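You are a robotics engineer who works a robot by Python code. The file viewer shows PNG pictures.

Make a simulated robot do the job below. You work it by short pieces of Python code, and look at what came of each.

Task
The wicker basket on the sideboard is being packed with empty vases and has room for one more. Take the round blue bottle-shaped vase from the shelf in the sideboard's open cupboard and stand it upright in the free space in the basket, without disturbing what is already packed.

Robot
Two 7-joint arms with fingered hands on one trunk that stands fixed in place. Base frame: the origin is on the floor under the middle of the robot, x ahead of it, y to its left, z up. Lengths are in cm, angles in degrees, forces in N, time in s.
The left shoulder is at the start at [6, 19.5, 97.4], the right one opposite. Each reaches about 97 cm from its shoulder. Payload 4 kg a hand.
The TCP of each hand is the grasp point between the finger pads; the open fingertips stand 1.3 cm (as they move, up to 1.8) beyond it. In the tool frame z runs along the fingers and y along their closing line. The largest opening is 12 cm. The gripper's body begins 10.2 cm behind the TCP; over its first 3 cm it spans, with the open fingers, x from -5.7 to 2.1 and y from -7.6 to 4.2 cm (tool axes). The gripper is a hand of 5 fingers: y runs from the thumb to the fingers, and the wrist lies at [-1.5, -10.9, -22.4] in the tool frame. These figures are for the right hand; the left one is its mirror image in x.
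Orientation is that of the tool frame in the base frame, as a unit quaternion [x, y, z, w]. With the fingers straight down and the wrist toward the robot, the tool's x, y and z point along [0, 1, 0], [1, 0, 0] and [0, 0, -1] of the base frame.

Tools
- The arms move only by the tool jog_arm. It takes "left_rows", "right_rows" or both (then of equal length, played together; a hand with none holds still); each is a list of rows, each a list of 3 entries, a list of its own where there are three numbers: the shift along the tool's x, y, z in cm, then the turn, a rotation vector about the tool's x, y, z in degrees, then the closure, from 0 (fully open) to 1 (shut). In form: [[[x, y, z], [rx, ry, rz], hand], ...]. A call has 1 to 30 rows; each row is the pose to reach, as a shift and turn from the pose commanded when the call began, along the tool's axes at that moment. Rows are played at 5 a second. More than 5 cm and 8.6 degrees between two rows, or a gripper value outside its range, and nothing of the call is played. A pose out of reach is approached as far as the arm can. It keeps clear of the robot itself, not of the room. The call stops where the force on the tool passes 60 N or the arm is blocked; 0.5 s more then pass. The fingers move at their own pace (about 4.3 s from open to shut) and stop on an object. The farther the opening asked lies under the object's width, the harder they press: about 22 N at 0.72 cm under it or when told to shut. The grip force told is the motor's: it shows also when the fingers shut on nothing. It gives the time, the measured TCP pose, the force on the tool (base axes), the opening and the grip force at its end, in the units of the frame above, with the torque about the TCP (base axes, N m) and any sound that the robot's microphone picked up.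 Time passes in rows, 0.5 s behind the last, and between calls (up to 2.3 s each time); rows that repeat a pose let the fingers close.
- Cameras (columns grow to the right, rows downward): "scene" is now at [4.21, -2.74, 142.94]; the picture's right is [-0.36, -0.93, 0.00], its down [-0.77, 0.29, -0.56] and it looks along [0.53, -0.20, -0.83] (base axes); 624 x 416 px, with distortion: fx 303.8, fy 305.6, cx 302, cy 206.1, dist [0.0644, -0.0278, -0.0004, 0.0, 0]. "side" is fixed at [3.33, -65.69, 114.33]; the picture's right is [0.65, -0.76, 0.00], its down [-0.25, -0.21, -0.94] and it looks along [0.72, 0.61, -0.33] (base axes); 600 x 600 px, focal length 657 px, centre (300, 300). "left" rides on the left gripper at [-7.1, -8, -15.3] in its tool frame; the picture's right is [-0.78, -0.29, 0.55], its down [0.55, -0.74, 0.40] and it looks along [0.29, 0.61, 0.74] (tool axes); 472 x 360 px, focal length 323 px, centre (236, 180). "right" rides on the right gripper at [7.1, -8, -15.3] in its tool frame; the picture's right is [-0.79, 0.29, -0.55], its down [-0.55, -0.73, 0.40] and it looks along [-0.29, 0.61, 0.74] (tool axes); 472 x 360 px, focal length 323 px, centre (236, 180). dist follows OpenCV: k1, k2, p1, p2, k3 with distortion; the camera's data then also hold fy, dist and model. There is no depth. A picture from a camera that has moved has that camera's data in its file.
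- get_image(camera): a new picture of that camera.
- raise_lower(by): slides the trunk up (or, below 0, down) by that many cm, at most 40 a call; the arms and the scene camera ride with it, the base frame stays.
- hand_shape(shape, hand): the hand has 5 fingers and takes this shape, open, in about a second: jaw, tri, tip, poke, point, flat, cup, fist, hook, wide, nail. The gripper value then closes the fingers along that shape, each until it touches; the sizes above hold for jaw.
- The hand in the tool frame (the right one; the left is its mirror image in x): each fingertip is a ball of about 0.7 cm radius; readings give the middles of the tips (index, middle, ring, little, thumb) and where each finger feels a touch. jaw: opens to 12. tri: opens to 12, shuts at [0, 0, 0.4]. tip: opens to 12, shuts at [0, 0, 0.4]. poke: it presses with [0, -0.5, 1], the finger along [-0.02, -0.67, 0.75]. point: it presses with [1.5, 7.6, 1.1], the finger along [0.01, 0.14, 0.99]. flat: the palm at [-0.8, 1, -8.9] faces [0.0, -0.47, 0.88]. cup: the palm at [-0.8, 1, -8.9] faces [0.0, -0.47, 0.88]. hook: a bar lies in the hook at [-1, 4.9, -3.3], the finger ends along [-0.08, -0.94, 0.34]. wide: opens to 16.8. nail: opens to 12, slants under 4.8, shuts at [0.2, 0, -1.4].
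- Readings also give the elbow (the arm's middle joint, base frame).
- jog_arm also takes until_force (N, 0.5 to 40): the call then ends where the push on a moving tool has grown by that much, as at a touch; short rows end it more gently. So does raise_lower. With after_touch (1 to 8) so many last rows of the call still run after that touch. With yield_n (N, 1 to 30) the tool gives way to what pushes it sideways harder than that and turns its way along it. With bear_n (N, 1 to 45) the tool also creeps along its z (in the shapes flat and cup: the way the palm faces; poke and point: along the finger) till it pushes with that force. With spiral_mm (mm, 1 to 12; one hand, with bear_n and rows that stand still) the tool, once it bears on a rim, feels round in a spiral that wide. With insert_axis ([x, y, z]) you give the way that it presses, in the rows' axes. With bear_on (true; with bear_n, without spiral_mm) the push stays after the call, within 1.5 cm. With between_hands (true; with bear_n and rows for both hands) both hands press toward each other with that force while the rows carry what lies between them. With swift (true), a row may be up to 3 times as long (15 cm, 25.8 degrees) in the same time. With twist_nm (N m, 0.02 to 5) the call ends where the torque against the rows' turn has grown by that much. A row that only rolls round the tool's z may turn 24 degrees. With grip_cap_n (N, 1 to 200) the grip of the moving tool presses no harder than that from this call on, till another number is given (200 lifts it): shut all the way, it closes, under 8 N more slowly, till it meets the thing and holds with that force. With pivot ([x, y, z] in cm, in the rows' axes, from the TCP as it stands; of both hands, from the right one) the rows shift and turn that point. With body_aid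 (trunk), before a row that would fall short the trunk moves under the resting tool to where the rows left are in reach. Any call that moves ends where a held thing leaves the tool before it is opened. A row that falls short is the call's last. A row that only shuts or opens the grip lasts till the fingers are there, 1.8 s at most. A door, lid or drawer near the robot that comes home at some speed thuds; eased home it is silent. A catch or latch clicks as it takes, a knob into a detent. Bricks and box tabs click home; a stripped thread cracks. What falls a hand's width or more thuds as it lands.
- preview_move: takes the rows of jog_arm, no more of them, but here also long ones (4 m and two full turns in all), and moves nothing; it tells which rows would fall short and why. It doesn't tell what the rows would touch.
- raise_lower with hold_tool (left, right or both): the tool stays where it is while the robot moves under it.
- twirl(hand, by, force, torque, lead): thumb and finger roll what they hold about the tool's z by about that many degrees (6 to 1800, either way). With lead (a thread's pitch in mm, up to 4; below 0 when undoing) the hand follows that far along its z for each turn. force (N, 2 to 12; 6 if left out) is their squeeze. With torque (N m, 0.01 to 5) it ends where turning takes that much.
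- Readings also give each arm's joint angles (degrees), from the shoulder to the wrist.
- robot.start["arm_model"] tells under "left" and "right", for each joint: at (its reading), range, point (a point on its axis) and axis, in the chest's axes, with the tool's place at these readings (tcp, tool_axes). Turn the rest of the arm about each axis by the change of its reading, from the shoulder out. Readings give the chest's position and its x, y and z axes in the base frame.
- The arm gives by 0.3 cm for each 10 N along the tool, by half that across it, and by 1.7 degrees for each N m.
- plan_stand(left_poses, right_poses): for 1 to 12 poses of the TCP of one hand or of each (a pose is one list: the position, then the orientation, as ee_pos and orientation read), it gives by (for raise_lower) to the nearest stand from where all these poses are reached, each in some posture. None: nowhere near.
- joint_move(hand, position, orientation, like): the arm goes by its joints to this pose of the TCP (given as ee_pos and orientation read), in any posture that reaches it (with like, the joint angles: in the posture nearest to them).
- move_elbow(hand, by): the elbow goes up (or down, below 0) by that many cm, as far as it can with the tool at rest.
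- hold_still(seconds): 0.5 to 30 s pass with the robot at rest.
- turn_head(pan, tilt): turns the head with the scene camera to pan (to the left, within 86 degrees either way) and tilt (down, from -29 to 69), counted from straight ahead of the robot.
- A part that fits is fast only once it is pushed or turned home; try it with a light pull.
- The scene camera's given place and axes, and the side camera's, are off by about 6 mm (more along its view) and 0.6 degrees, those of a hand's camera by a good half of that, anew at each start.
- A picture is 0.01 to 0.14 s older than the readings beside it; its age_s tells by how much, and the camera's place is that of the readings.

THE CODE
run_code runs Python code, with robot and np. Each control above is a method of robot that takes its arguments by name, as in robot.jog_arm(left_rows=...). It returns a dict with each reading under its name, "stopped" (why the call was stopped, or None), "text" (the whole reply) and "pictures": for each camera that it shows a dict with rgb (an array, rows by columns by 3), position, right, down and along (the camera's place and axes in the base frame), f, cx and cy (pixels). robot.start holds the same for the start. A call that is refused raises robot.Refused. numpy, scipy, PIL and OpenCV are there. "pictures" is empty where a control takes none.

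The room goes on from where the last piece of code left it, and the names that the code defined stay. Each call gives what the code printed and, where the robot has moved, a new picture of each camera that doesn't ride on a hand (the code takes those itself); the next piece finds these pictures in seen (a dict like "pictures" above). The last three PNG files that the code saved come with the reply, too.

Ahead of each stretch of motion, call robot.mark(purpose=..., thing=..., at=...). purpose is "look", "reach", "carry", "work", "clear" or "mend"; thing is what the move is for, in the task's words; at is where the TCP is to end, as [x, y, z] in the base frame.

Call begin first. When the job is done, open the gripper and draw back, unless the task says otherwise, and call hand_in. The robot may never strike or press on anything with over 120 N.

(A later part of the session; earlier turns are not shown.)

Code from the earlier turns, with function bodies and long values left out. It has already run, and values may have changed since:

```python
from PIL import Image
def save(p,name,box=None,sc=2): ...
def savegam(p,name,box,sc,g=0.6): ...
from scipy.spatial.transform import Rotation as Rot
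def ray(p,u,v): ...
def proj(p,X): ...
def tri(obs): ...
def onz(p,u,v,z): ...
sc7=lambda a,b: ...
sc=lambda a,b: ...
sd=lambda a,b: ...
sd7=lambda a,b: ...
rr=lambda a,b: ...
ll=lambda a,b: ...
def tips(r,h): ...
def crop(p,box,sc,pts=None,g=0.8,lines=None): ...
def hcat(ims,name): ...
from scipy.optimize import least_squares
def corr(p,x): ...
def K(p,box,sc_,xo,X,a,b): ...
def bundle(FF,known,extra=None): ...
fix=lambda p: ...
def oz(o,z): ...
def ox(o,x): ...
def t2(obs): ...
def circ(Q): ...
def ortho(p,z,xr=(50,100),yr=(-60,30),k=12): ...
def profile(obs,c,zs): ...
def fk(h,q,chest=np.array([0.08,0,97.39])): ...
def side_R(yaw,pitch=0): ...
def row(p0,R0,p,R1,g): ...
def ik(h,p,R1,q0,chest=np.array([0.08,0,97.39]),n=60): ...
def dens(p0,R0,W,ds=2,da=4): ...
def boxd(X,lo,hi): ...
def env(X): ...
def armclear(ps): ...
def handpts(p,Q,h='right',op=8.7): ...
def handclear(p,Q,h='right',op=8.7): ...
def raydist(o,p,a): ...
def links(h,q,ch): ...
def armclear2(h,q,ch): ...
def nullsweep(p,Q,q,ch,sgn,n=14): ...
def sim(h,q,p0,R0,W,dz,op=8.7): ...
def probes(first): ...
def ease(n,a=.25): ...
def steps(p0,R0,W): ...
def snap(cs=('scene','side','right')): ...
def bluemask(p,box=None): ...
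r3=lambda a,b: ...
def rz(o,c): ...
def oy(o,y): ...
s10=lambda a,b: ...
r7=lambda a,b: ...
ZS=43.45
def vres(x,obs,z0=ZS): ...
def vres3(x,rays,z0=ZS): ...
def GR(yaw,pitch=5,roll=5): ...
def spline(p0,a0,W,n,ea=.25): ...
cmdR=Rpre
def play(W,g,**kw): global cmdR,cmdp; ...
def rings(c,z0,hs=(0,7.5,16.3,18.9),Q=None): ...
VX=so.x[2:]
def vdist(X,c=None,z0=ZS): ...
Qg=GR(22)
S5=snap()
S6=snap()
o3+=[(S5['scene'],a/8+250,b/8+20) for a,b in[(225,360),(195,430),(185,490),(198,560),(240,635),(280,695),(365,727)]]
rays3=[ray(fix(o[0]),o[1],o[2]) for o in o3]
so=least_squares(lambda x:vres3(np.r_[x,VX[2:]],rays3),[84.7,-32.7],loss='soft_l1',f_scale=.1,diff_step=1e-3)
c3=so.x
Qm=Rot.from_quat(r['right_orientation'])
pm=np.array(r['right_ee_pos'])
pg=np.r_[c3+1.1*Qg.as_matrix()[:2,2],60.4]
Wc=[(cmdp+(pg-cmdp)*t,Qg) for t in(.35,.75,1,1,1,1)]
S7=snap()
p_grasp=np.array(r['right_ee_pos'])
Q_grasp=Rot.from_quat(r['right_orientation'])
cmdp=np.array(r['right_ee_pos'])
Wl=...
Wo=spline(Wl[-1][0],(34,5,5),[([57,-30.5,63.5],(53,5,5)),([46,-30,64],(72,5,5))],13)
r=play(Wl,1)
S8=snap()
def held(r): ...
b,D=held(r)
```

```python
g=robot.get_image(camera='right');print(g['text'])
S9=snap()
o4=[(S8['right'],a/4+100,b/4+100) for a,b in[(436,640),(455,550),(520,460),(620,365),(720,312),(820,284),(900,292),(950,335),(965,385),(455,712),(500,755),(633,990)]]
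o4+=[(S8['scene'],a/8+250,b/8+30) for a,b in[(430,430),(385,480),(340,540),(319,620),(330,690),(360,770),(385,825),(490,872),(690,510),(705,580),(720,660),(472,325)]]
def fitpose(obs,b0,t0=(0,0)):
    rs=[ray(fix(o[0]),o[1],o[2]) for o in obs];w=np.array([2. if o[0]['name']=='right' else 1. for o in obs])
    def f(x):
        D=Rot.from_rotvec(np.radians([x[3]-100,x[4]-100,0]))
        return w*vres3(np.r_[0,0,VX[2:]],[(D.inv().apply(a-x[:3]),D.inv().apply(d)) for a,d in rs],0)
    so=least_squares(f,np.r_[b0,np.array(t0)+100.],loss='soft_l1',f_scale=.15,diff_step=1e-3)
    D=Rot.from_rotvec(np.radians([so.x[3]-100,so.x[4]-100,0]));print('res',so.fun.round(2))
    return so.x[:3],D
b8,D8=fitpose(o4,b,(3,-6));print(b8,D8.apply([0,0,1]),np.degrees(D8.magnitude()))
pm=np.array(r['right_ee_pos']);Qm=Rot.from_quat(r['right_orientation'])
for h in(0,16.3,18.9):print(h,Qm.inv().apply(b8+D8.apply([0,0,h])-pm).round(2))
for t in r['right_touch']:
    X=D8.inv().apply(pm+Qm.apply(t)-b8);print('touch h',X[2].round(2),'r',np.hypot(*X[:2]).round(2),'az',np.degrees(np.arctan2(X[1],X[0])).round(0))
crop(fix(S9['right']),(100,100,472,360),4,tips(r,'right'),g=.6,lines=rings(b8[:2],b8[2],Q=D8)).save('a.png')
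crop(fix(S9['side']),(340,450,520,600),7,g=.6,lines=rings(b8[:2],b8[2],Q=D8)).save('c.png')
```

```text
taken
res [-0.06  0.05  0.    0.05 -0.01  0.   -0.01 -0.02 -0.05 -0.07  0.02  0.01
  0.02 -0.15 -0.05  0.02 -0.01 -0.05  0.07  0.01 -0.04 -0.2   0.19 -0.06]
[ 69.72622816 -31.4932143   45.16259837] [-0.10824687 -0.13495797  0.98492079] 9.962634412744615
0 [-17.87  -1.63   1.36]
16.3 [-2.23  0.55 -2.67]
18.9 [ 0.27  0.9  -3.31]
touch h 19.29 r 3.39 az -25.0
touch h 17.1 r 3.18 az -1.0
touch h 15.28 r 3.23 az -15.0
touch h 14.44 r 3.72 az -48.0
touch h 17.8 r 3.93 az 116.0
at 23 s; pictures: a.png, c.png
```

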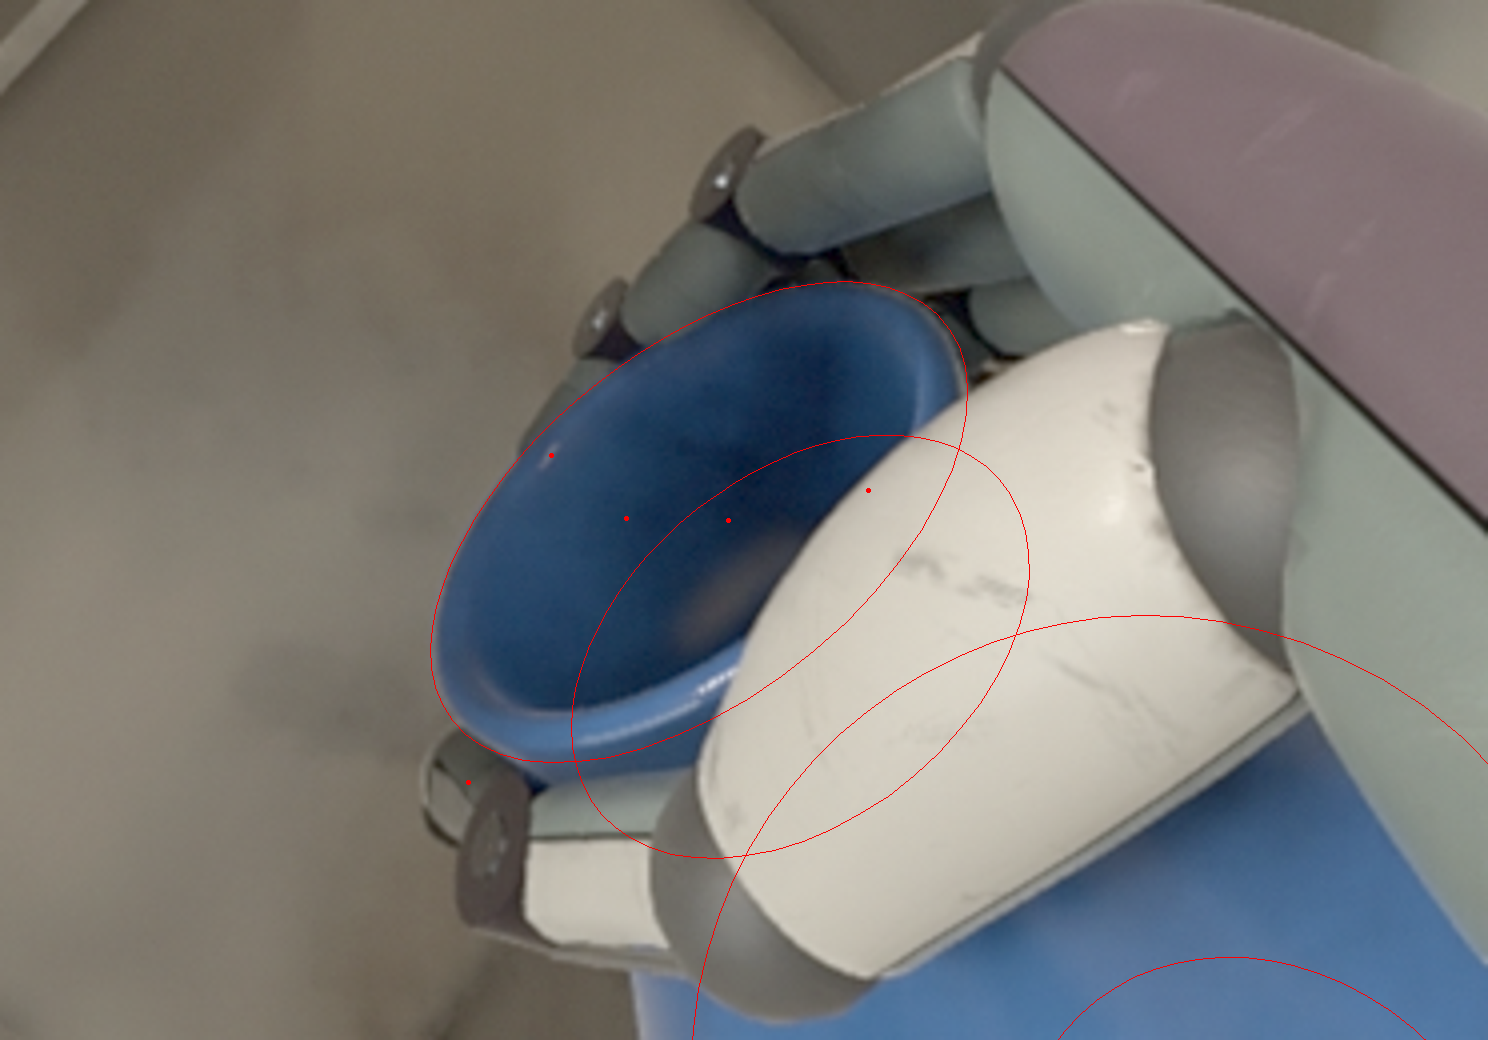

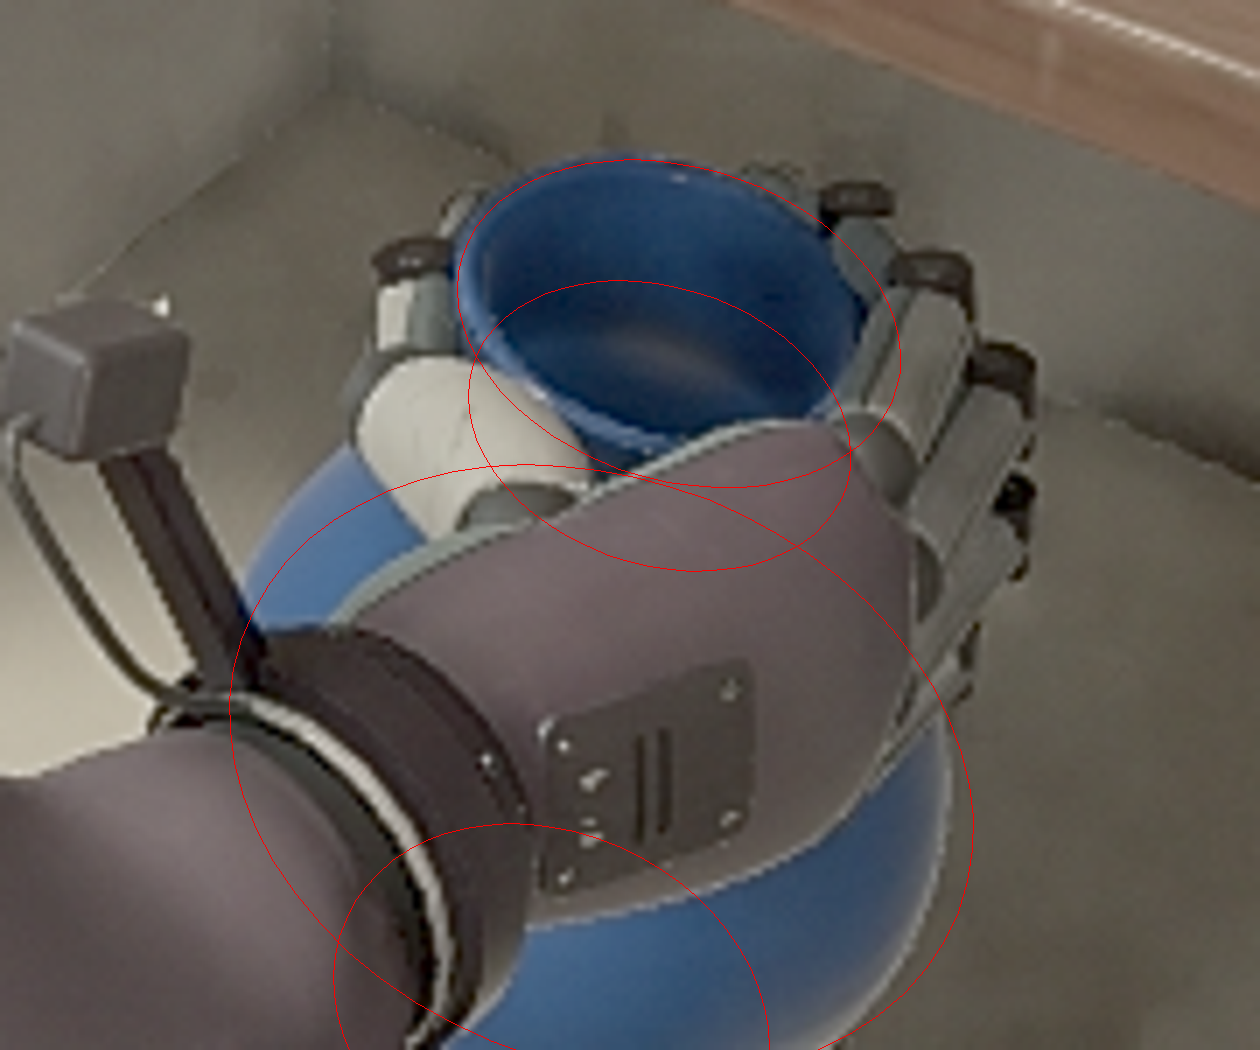

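```python
robot.mark(purpose='look',thing='blue vase',at=[70,-31.5,63.3])
r8=r
r=robot.hold_still(seconds=2)
print('\n'.join(l for l in r['text'].split('\n') if not l.startswith('left')))
S10=snap()
crop(fix(S10['right']),(100,100,472,360),4,tips(r,'right'),g=.6,lines=rings(b8[:2],b8[2],Q=D8)).save('a.png')
d=np.abs(np.asarray(S10['right']['rgb'],float)-np.asarray(S8['right']['rgb'],float))
Image.fromarray(np.clip(d*5,0,255).astype(np.uint8)).resize((944,720)).save('b.png')
```

```text
time: 24.5
right_ee_pos: [69.88, -31.48, 63.17]
right_orientation: [0.695, 0.246, 0.654, -0.168]
right_force: [0.6, 0.9, -7.3]
right_mean force: [-0.06, -0.26, -7.16]
right_torque: [0.06, -0.11, -0.01]
right_finger_gap: 4.23
right_grasp_force: 22.1
right_shape: jaw
right_fingertips: [[0.44, 2.84, 0.31], [-1.16, 2.62, 0.33], [-2.75, 3.32, -0.09], [-4.2, 4.26, -1.45], [0.1, -2.31, 0.23]]
right_touch: [[0.61, 3.97, -1.75], [-1.09, 2.51, -0.32], [-2.94, 2.87, -0.35], [-4.42, 3.86, -1.47], [0.03, -3.13, -2.58]]
right_joint angles: [29.6, 22.9, 19.7, 122.2, -10.2, -53.5, 61.4]
right_elbow: [21.17, -36.98, 90.21]
trunk travel left (down, up): [-5.6, 53.4]
chest position: [0.26, -0.02, 63.5]
chest axes: [[1.0, 0.0, -0.0018], [0.0, 1.0, 0.0004], [0.0018, -0.0004, 1.0]]
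head pan, tilt: [-20.8, 55.5]
at 25 s; pictures: scene, side, a.png, b.png
```

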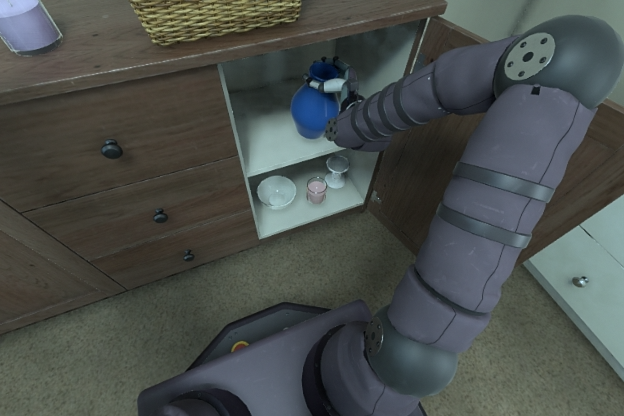

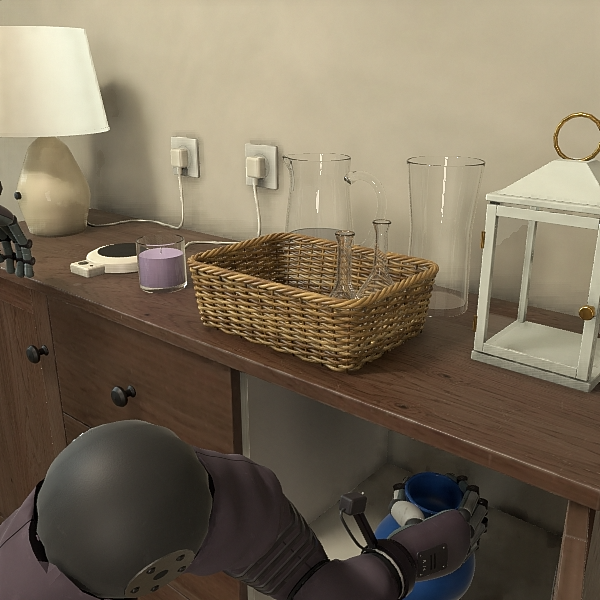

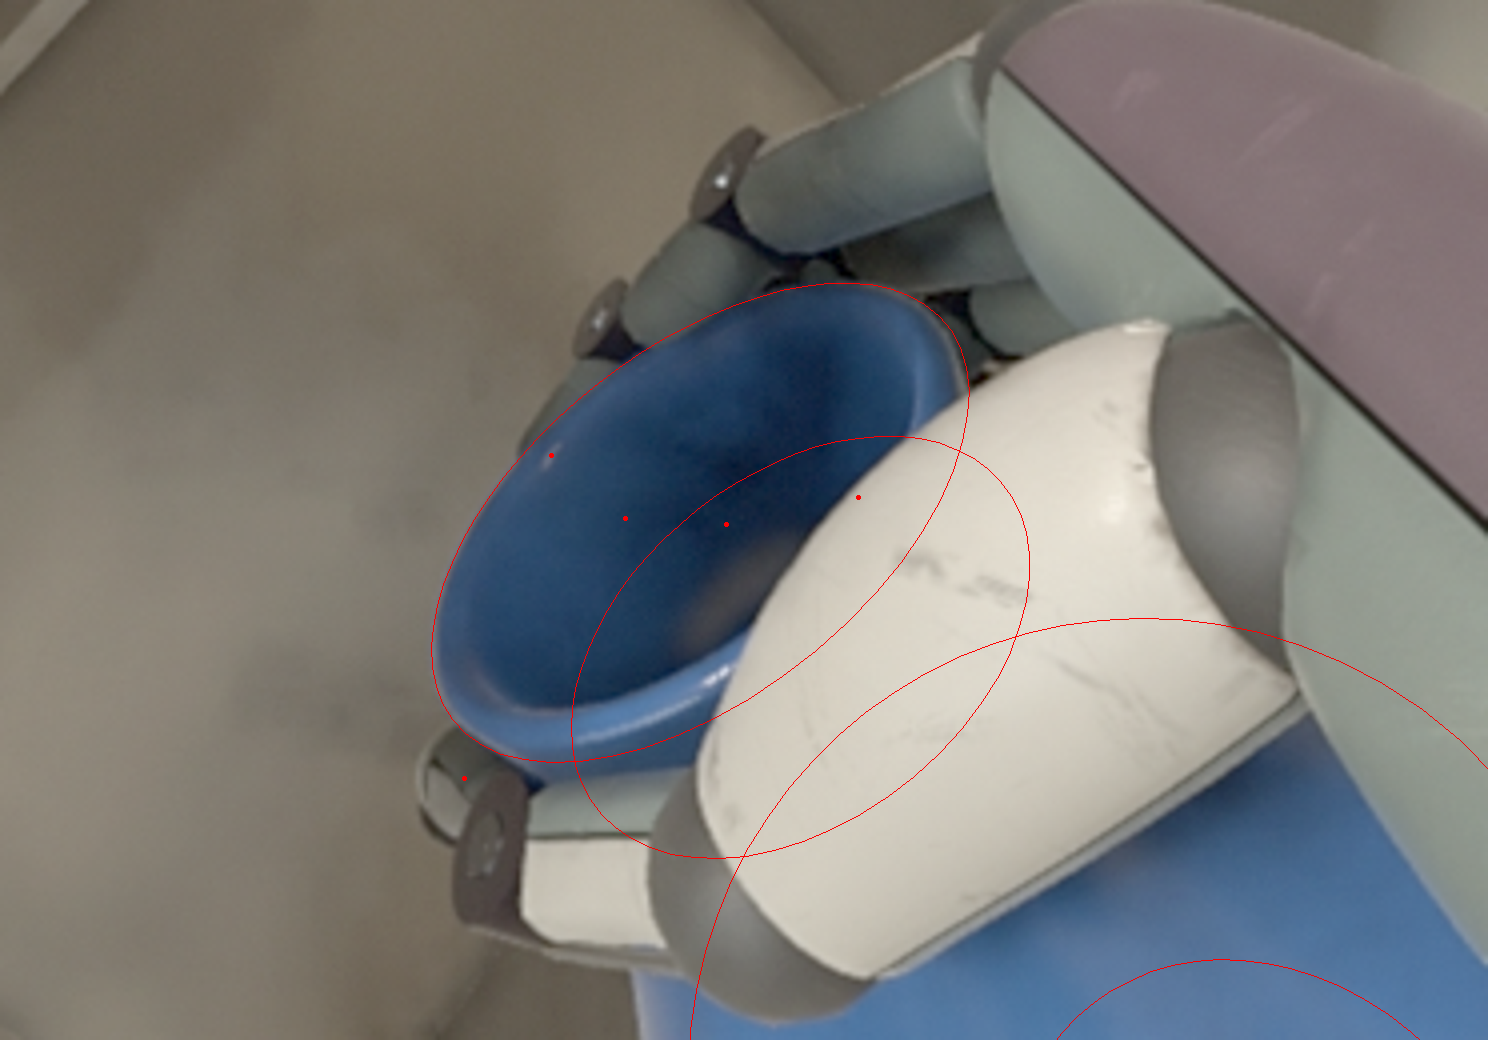

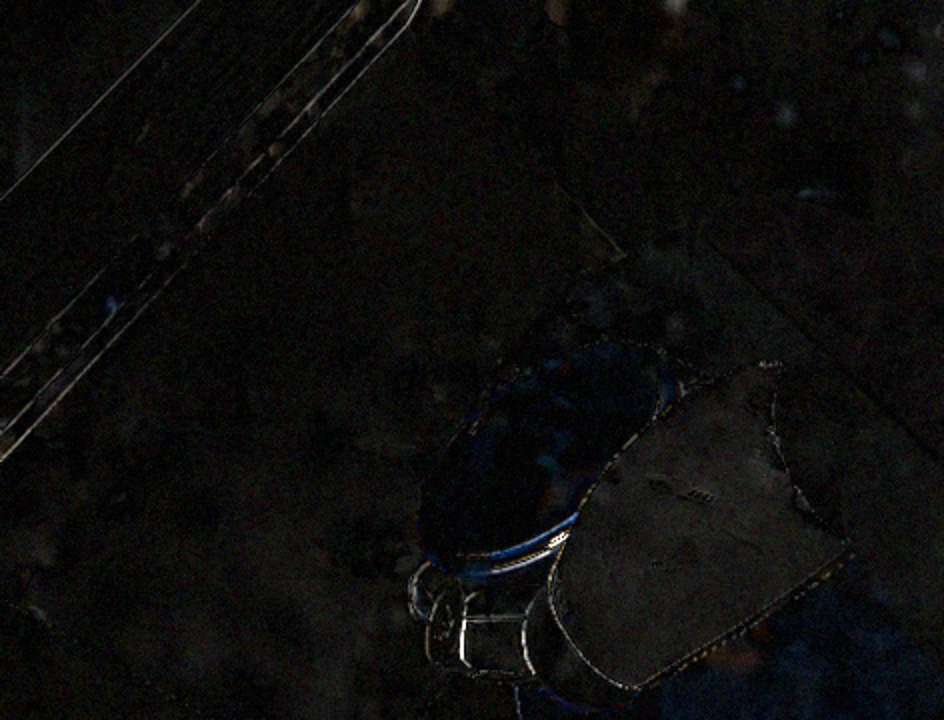

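```python
cmdp=np.array([70,-31.5,63.3])
Wu=spline(cmdp,(34,5,5),[([67.5,-31,64.3],(38,14,8))],5,.3)
print(steps(cmdp,cmdR,Wu));sim('right',np.array(r['right_joint angles']),cmdp,cmdR,Wu,-34,7.5)
print([ (p+Q.apply([8.4,-7,-13.8])).round(1) for p,Q in Wu])
robot.mark(purpose='carry',thing='blue vase',at=[67.5,-31,64.3])
r=play(Wu,1)
S11=snap()
Q8=Rot.from_quat(r8['right_orientation']);bt=Q8.inv().apply(b8-np.array(r8['right_ee_pos']));Dt=Q8.inv()*D8
def held(r):
    p=np.array(r['right_ee_pos']);Q=Rot.from_quat(r['right_orientation']);return p+Q.apply(bt),Q*Dt
b,D=held(r);print(b,D.apply([0,0,1]))
crop(fix(S11['right']),(100,100,472,360),4,tips(r,'right'),g=.6,lines=rings(b[:2],b[2],Q=D)).save('a.png')
crop(fix(S11['scene']),(250,40,390,170),8,lines=rings(b[:2],b[2],Q=D)).save('b.png')
crop(fix(S11['side']),(320,450,500,600),7,g=.6,lines=rings(b[:2],b[2],Q=D)).save('c.png')
```

```text
(np.float64(0.74), np.float64(2.82))
[ 70. -31.  63.] q [ 30.  22.  20. 122. -11. -52.  61.] err 0.0 elb [ 21. -37.  90.] [('ceil', 14.8), ('top', 15.5)] ('ceil', 3.6)
[ 69. -31.  64.] q [ 29.  20.  19. 123. -12. -49.  61.] err 0.0 elb [ 20. -36.  91.] [('ceil', 14.4), ('top', 14.9)] ('ceil', 3.5)
[ 68. -31.  64.] q [ 29.  18.  19. 124. -13. -47.  60.] err 0.0 elb [ 19. -36.  92.] [('ceil', 13.9), ('top', 14.2)] ('top', 3.1)
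[ 68. -31.  64.] q [ 29.  16.  19. 125. -14. -44.  60.] err 0.0 elb [ 18. -36.  92.] [('ceil', 13.5), ('top', 13.6)] ('top', 2.6)
[ 68. -31.  64.] q [ 30.  16.  19. 125. -14. -43.  60.] err 0.0 elb [ 18. -36.  93.] [('ceil', 13.4), ('top', 13.4)] ('top', 2.5)
[array([ 54.7, -32.4,  72.5]), array([ 54.3, -32.2,  73.2]), array([ 53.9, -32. ,  73.9]), array([ 53.5, -31.8,  74.5]), array([ 53.4, -31.8,  74.8])]
time: 26.0
right_ee_pos: [67.57, -31.02, 64.31]
right_orientation: [0.725, 0.307, 0.595, -0.16]
right_force: [0.7, 0.9, -0.1]
right_torque: [-0.03, -0.01, -0.04]
right_finger_gap: 0.86
right_grasp_force: 21.9
right_shape: jaw
right_fingertips: [[0.58, 0.89, 0.3], [-1.16, 0.83, 0.19], [-2.7, 2.41, -0.18], [-4.26, 3.44, -1.51], [0.12, 0.15, -0.14]]
right_joint angles: [29.4, 15.6, 18.6, 125.0, -14.2, -43.5, 59.5]
right_elbow: [17.78, -35.82, 92.42]
right joints allow a turn about the tool's z of: [40.0, -290.0]
trunk travel left (down, up): [-5.7, 53.3]
chest position: [0.23, -0.01, 63.5]
chest axes: [[1.0, 0.0, -0.0012], [0.0, 1.0, 0.0001], [0.0012, -0.0001, 1.0]]
head pan, tilt: [-20.8, 55.5]
stopped in row 5 (right hand): the held thing left the tool; the commanded pose is now the measured one
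stopped stopped in row 5 (right hand): the held thing left the tool; the commanded pose is now the measured one
[ 65.73750601 -33.52562588  46.58147843] [-0.00513016 -0.00475564  0.99997553]
at 26 s; pictures: scene, side, a.png, b.png, c.png
```

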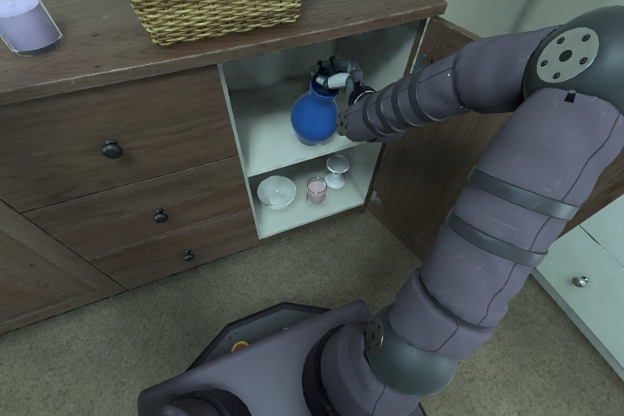

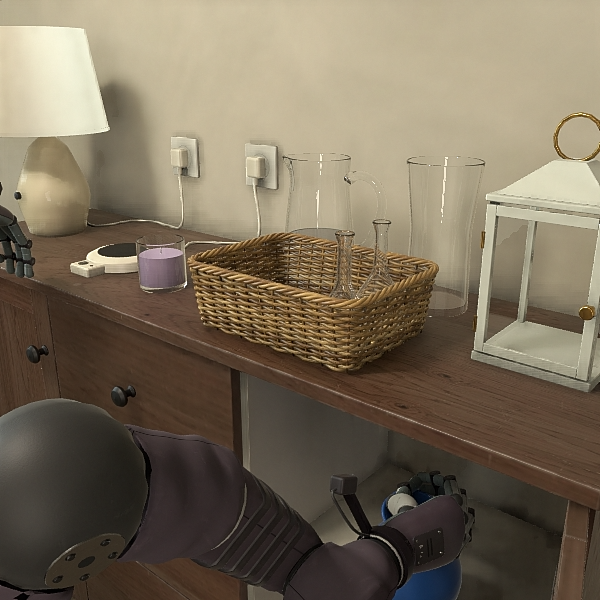

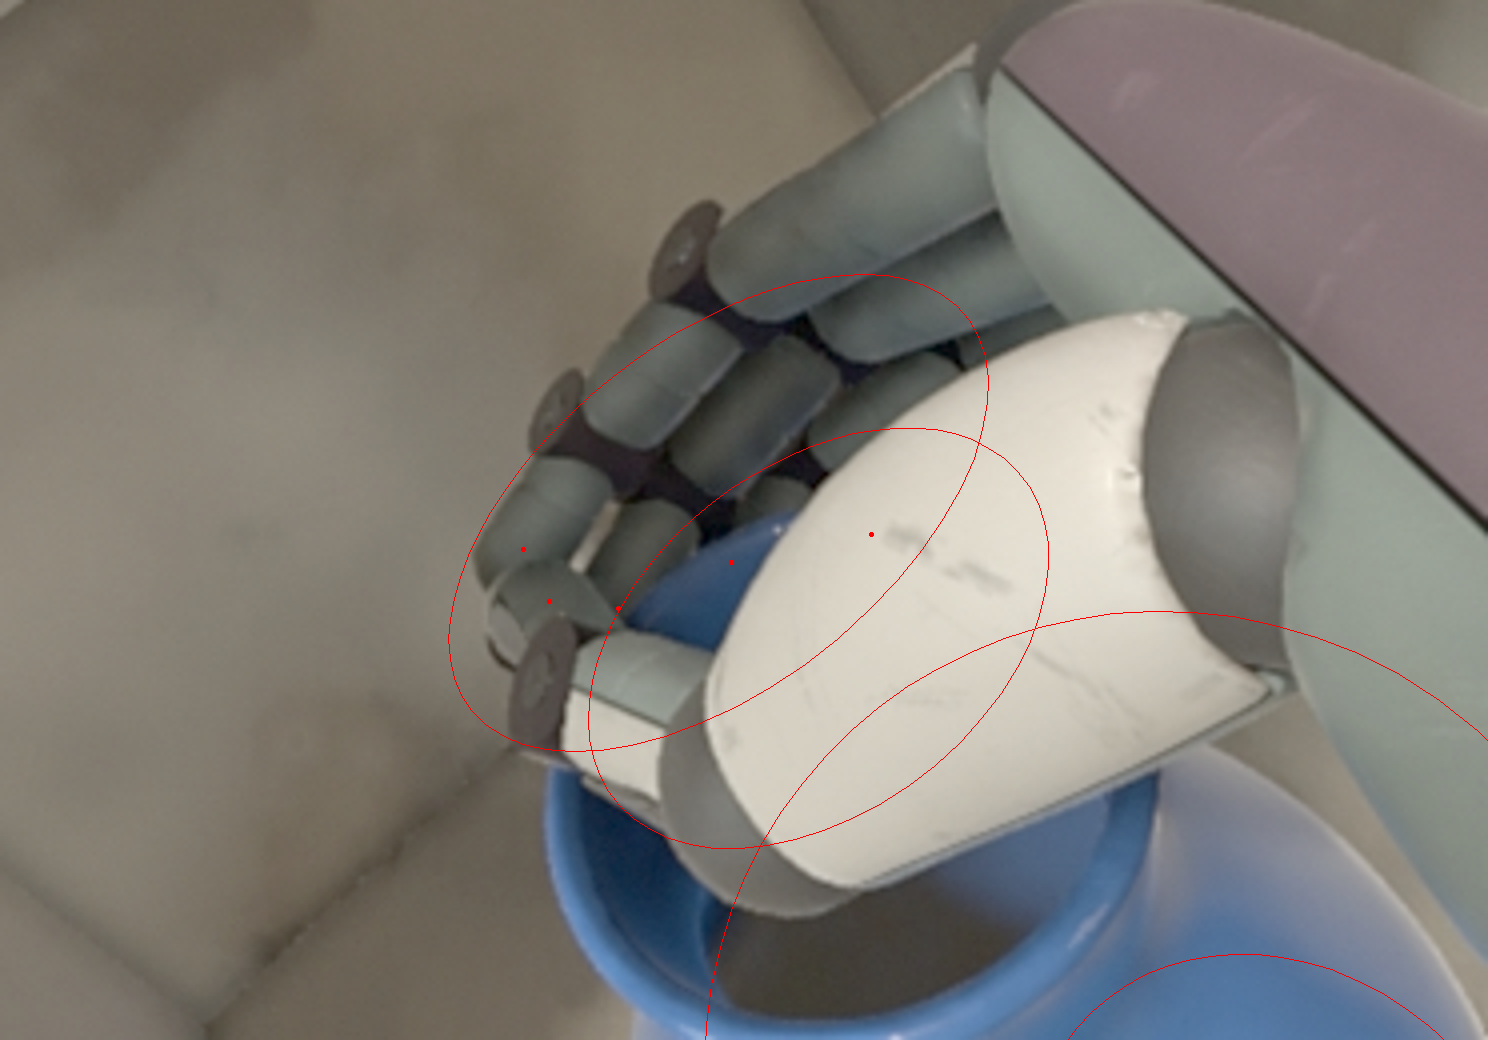

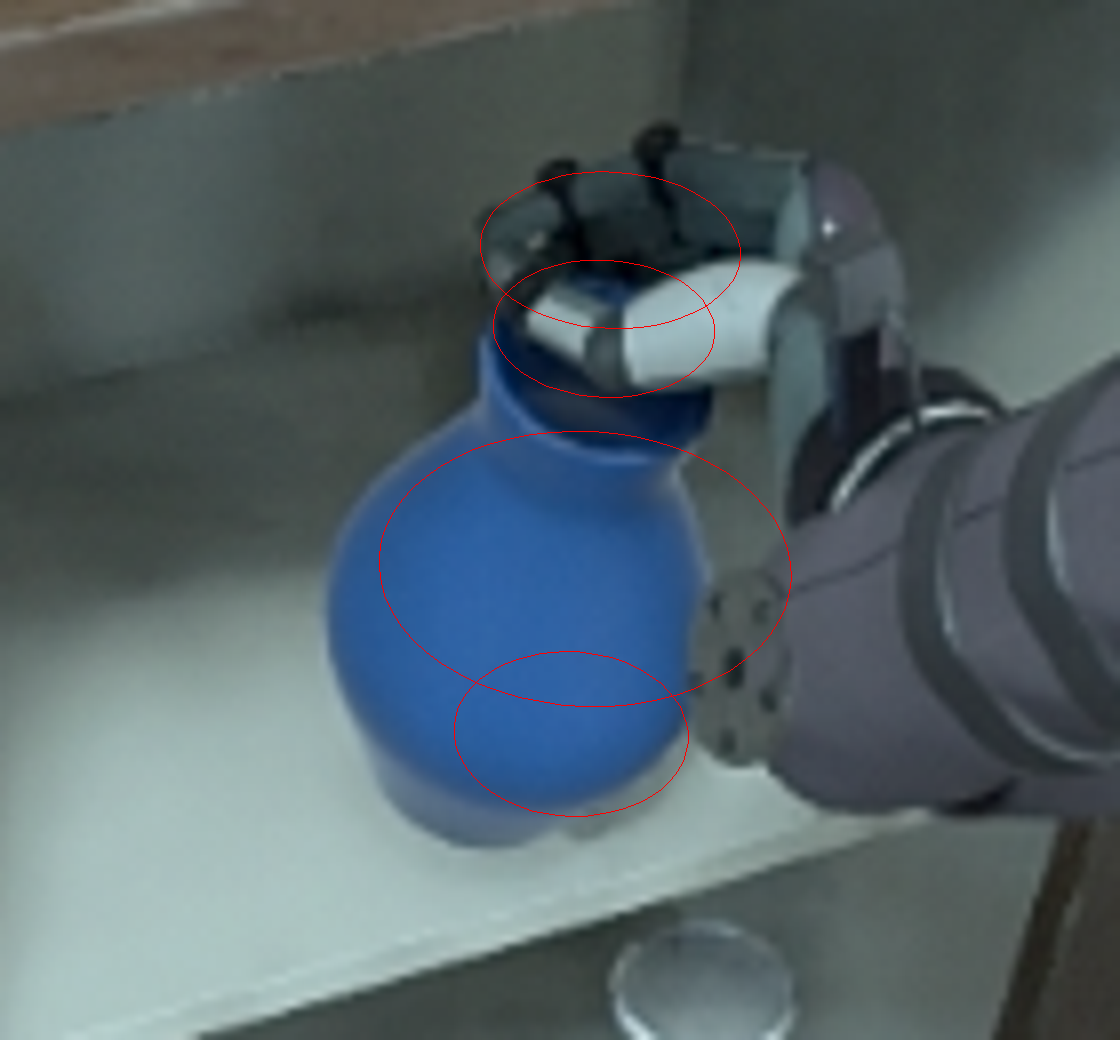

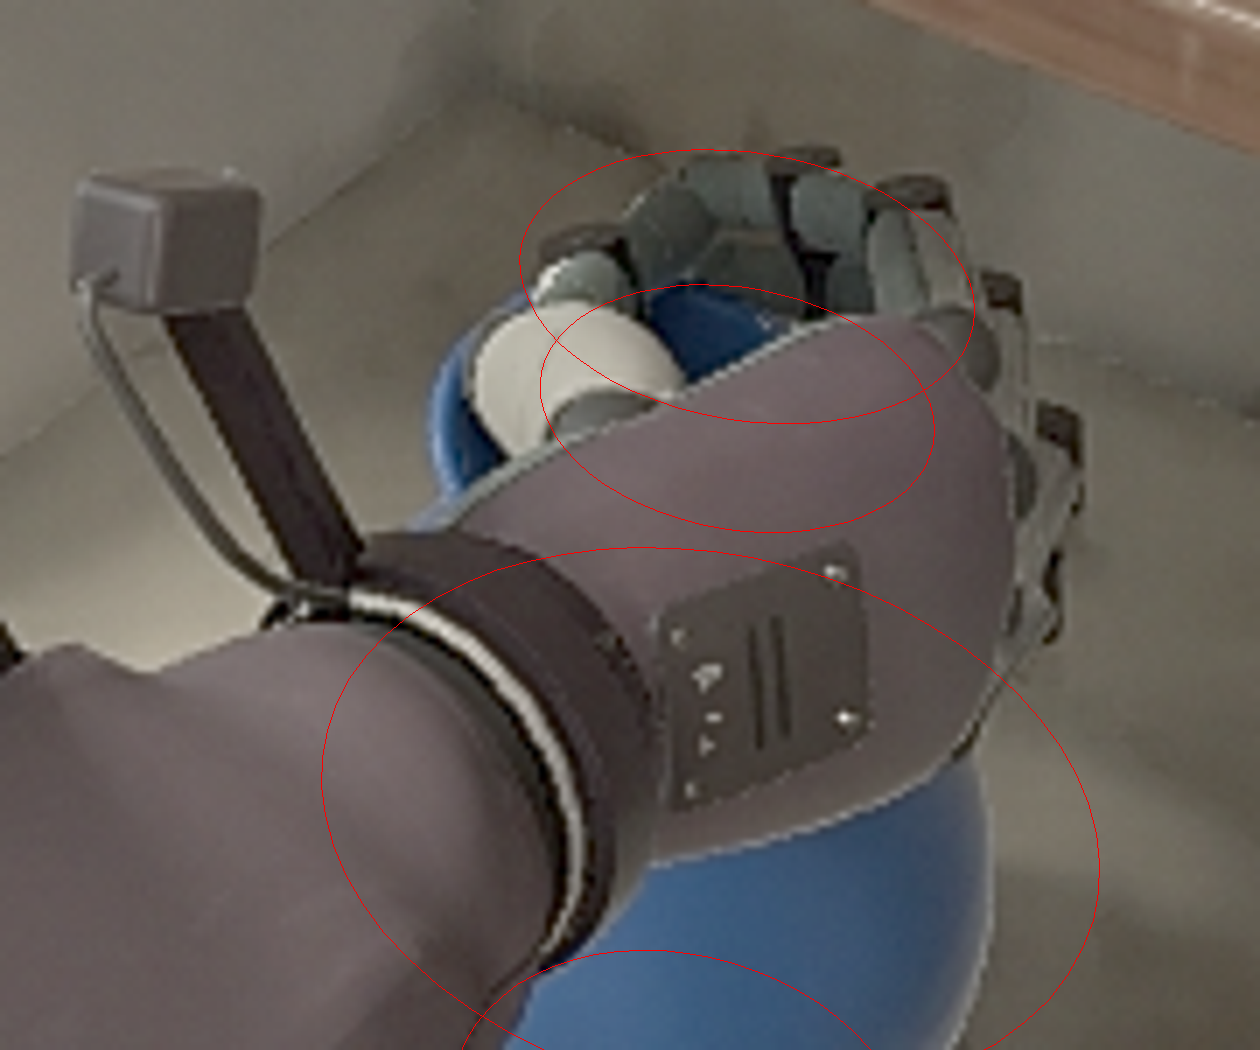

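```python
g=robot.get_image(camera='scene');print({k:v for k,v in g.items() if k!='pictures'})
S12=snap()
crop(fix(S12['right']),(100,100,472,360),4,g=.6).save('a.png')
crop(fix(S12['scene']),(250,40,390,170),8).save('b.png')
crop(fix(S12['side']),(320,450,500,600),7,g=.6).save('c.png')
```

```text
{'stopped': None, 'text': 'taken', 'taken': ''}
at 26 s; pictures: a.png, b.png, c.png
```

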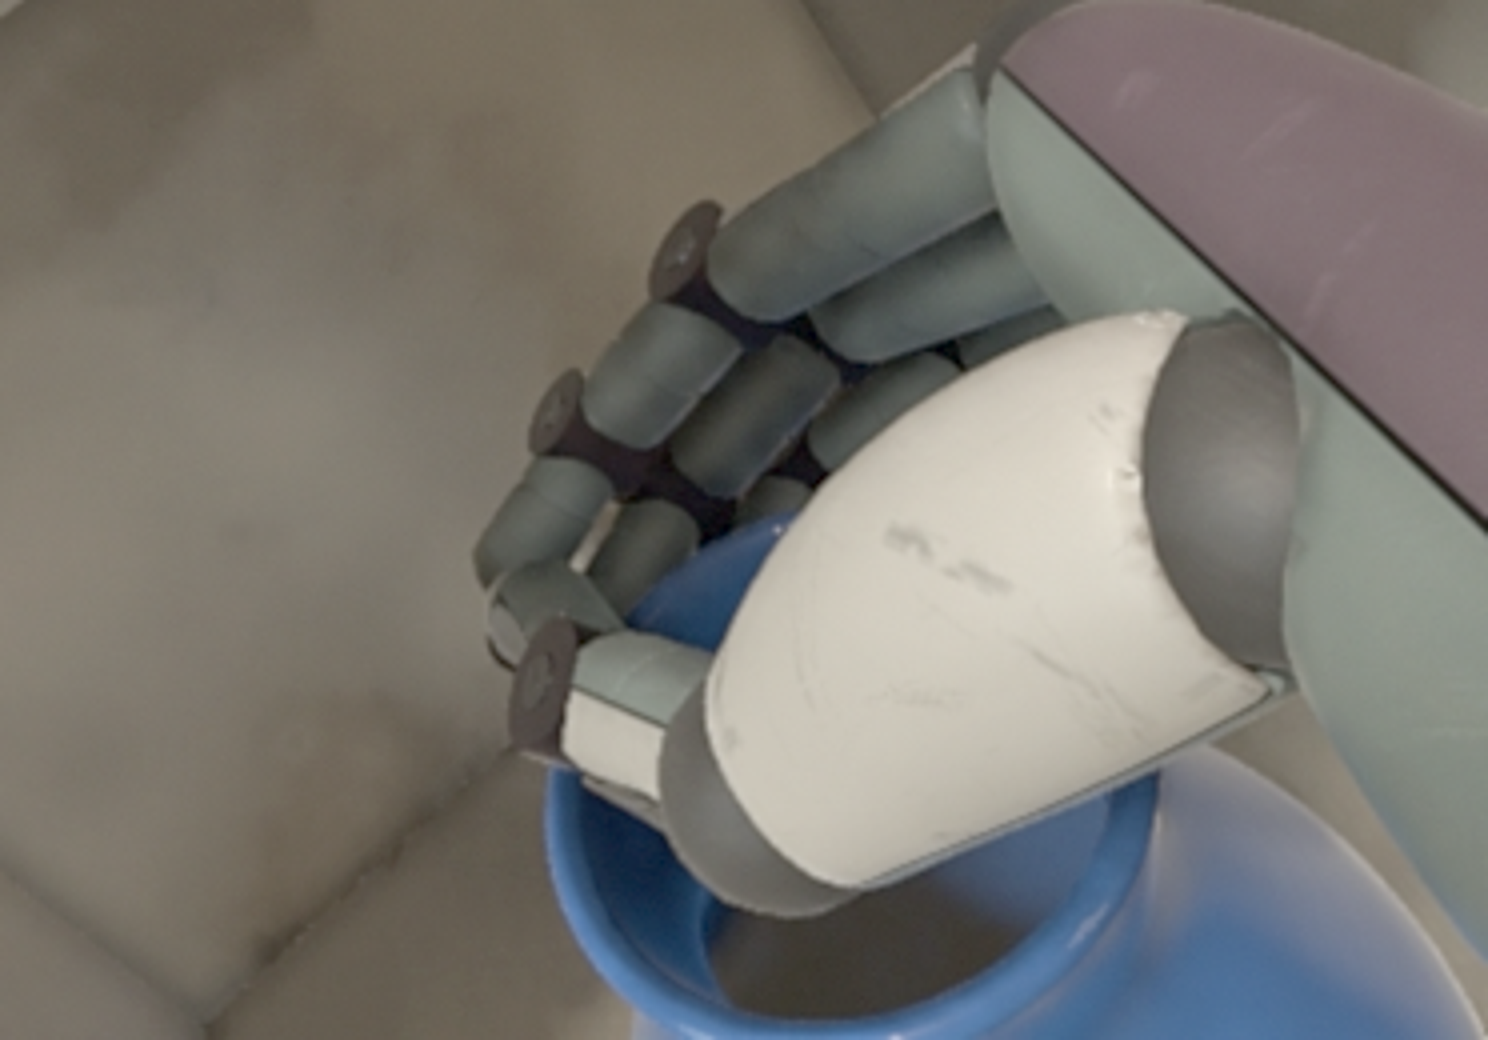

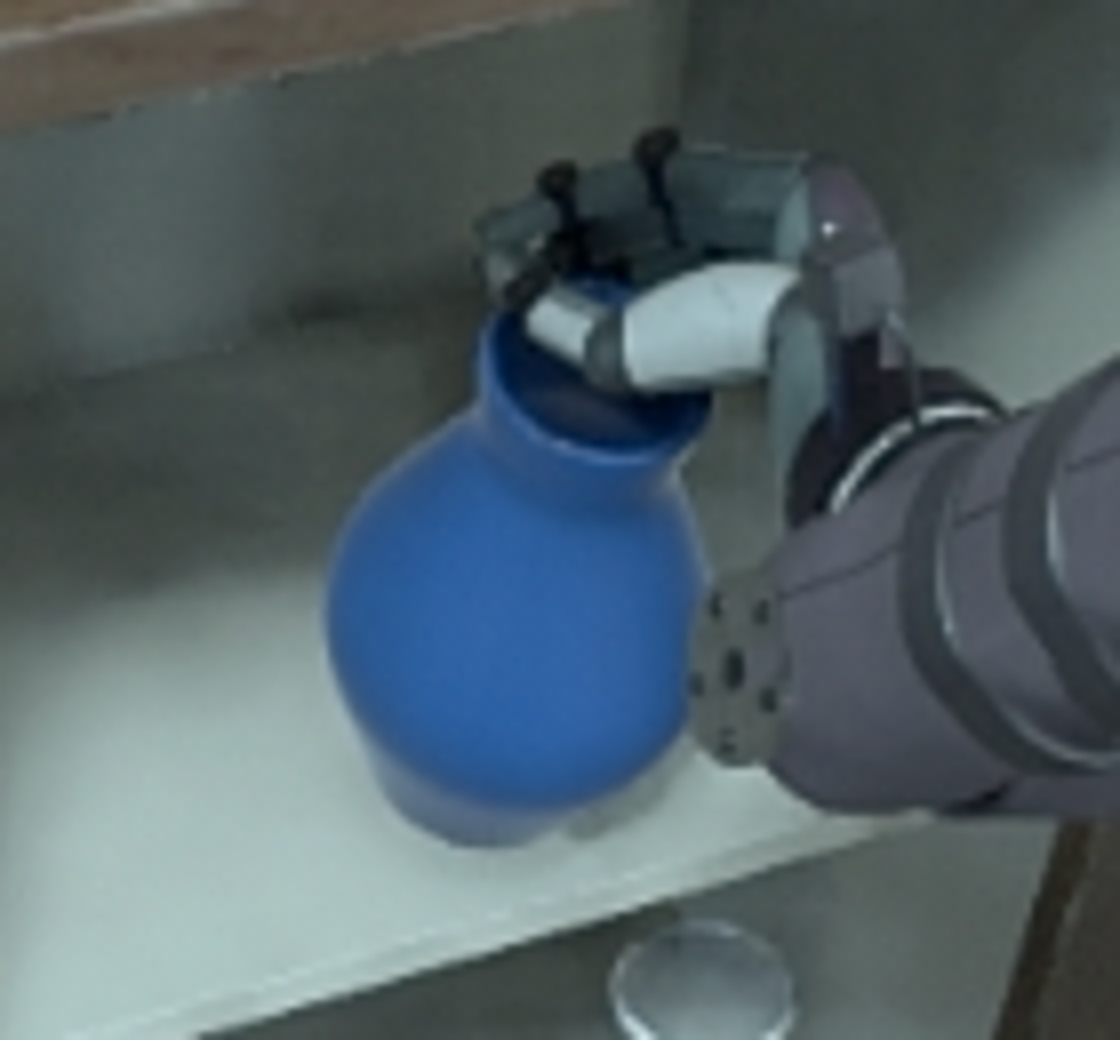

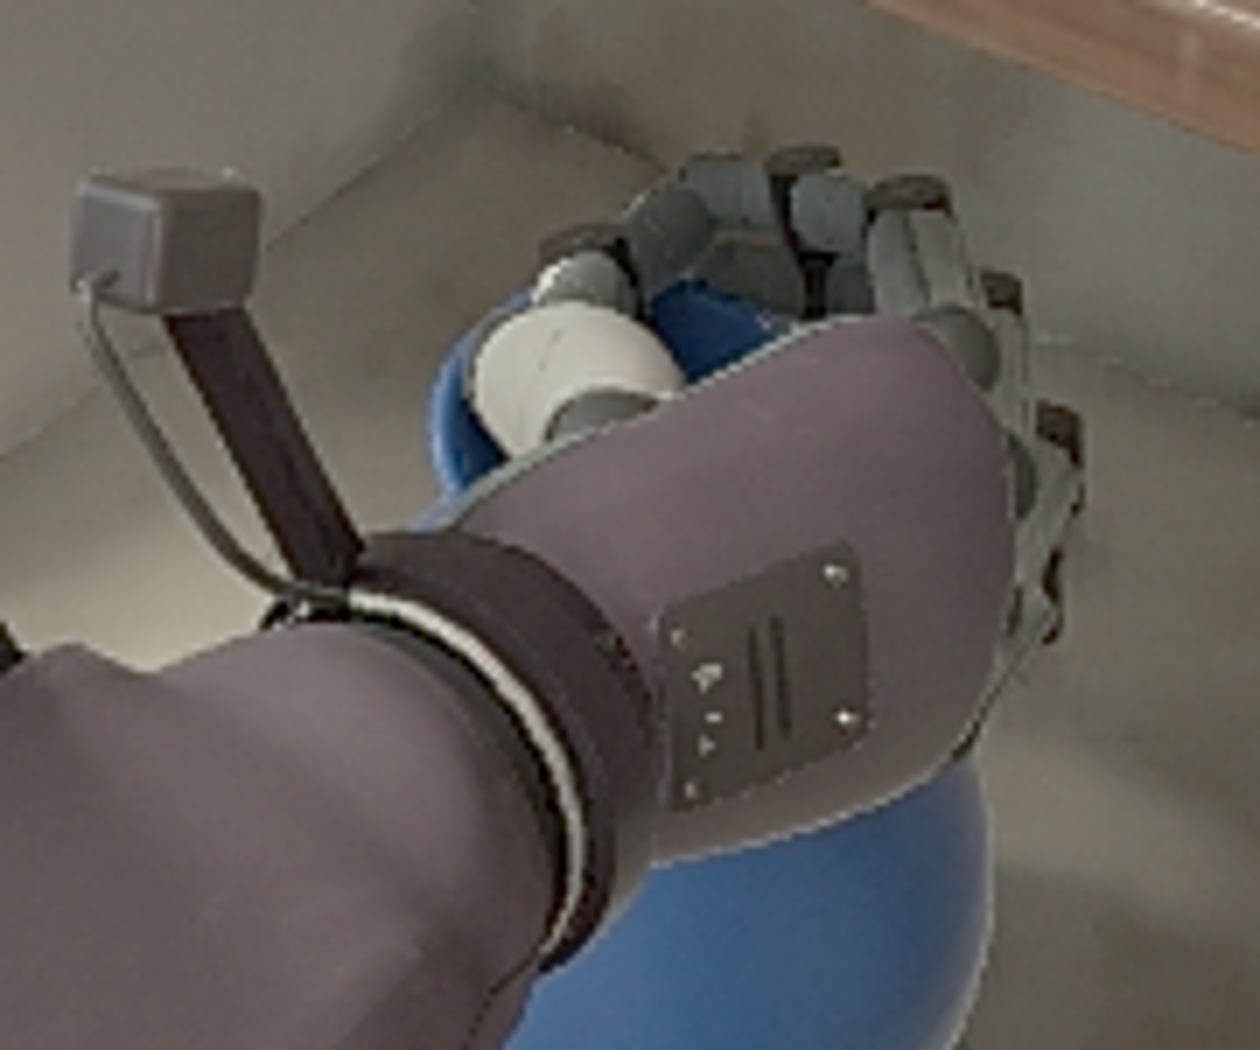

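```python
o5=[(S12['right'],a/4+100,b/4+100) for a,b in[(640,595),(700,548),(780,513),(545,800),(552,880),(590,960),(1162,800),(1200,745),(1300,800),(1400,895),(1470,1000),(634,1025)]]
o5+=[(S12['scene'],a/8+250,b/8+40) for a,b in[(478,350),(470,405),(420,440),(365,490),(335,555),(324,620),(340,700),(372,770),(410,825),(480,848),(620,790),(675,745),(680,490),(702,550),(712,400)]]
o5+=[(S12['side'],a/7+320,b/7+450) for a,b in[(425,420),(450,350),(690,281),(985,800),(995,880),(985,970),(960,1030)]]
b12,D12=fitpose(o5,[70,-31,44.5],(8,-12));u=D12.apply([0,0,1]);print(b12,u,np.degrees(np.arccos(u[2])))
pm=np.array(r['right_ee_pos']);Qm=Rot.from_quat(r['right_orientation'])
for h in(0,8,16.3,18.9):print(h,(b12+u*h).round(2),Qm.inv().apply(b12+u*h-pm).round(2))
print('lowest',rings(b12[:2],b12[2],Q=D12)[0][:,2].min())
for t in r['right_fingertips']:
    X=D12.inv().apply(pm+Qm.apply(t)-b12);print('tip',(pm+Qm.apply(t)).round(1),'h',X[2].round(2),'r',np.hypot(*X[:2]).round(2),'az',np.degrees(np.arctan2(X[1],X[0])).round(0))
crop(fix(S12['right']),(100,100,472,360),4,g=.6,lines=rings(b12[:2],b12[2],Q=D12)).save('a.png')
crop(fix(S12['scene']),(250,40,390,170),8,lines=rings(b12[:2],b12[2],Q=D12)).save('b.png')
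```

```text
res [-0.02  0.01 -0.06 -0.   -0.01 -0.05 -2.5  -0.17  0.14  0.12 -0.02 -0.1
 -0.03  0.11  0.06  0.07 -0.22 -0.22 -0.29 -0.35 -0.18 -0.28 -0.34 -0.13
 -0.12 -0.08 -0.18 -0.04 -0.02  0.01 -0.05 -0.07 -0.08 -0.15]
[ 67.95647436 -30.59452749  44.24473388] [-0.21333765 -0.11482617  0.97020719] 14.02095235593339
0 [ 67.96 -30.59  44.24] [-19.14  -2.75   5.37]
8 [ 66.25 -31.51  52.01] [-12.09  -2.11   1.65]
16.3 [ 64.48 -32.47  60.06] [-4.77 -1.43 -2.21]
18.9 [ 63.92 -32.76  62.58] [-2.48 -1.22 -3.42]
lowest 43.20077885311227
tip [ 68.4 -31.4  64.9] h 20.04 r 5.13 az 18.0
tip [ 68.1 -31.8  63.3] h 18.56 r 4.34 az 13.0
tip [ 68.7 -33.6  62.1] h 17.5 r 4.66 az -12.0
tip [ 68.2 -35.6  61. ] h 16.82 r 4.92 az -39.0
tip [ 67.6 -31.2  64.5] h 19.78 r 4.31 az 24.0
at 26 s; pictures: a.png, b.png
```

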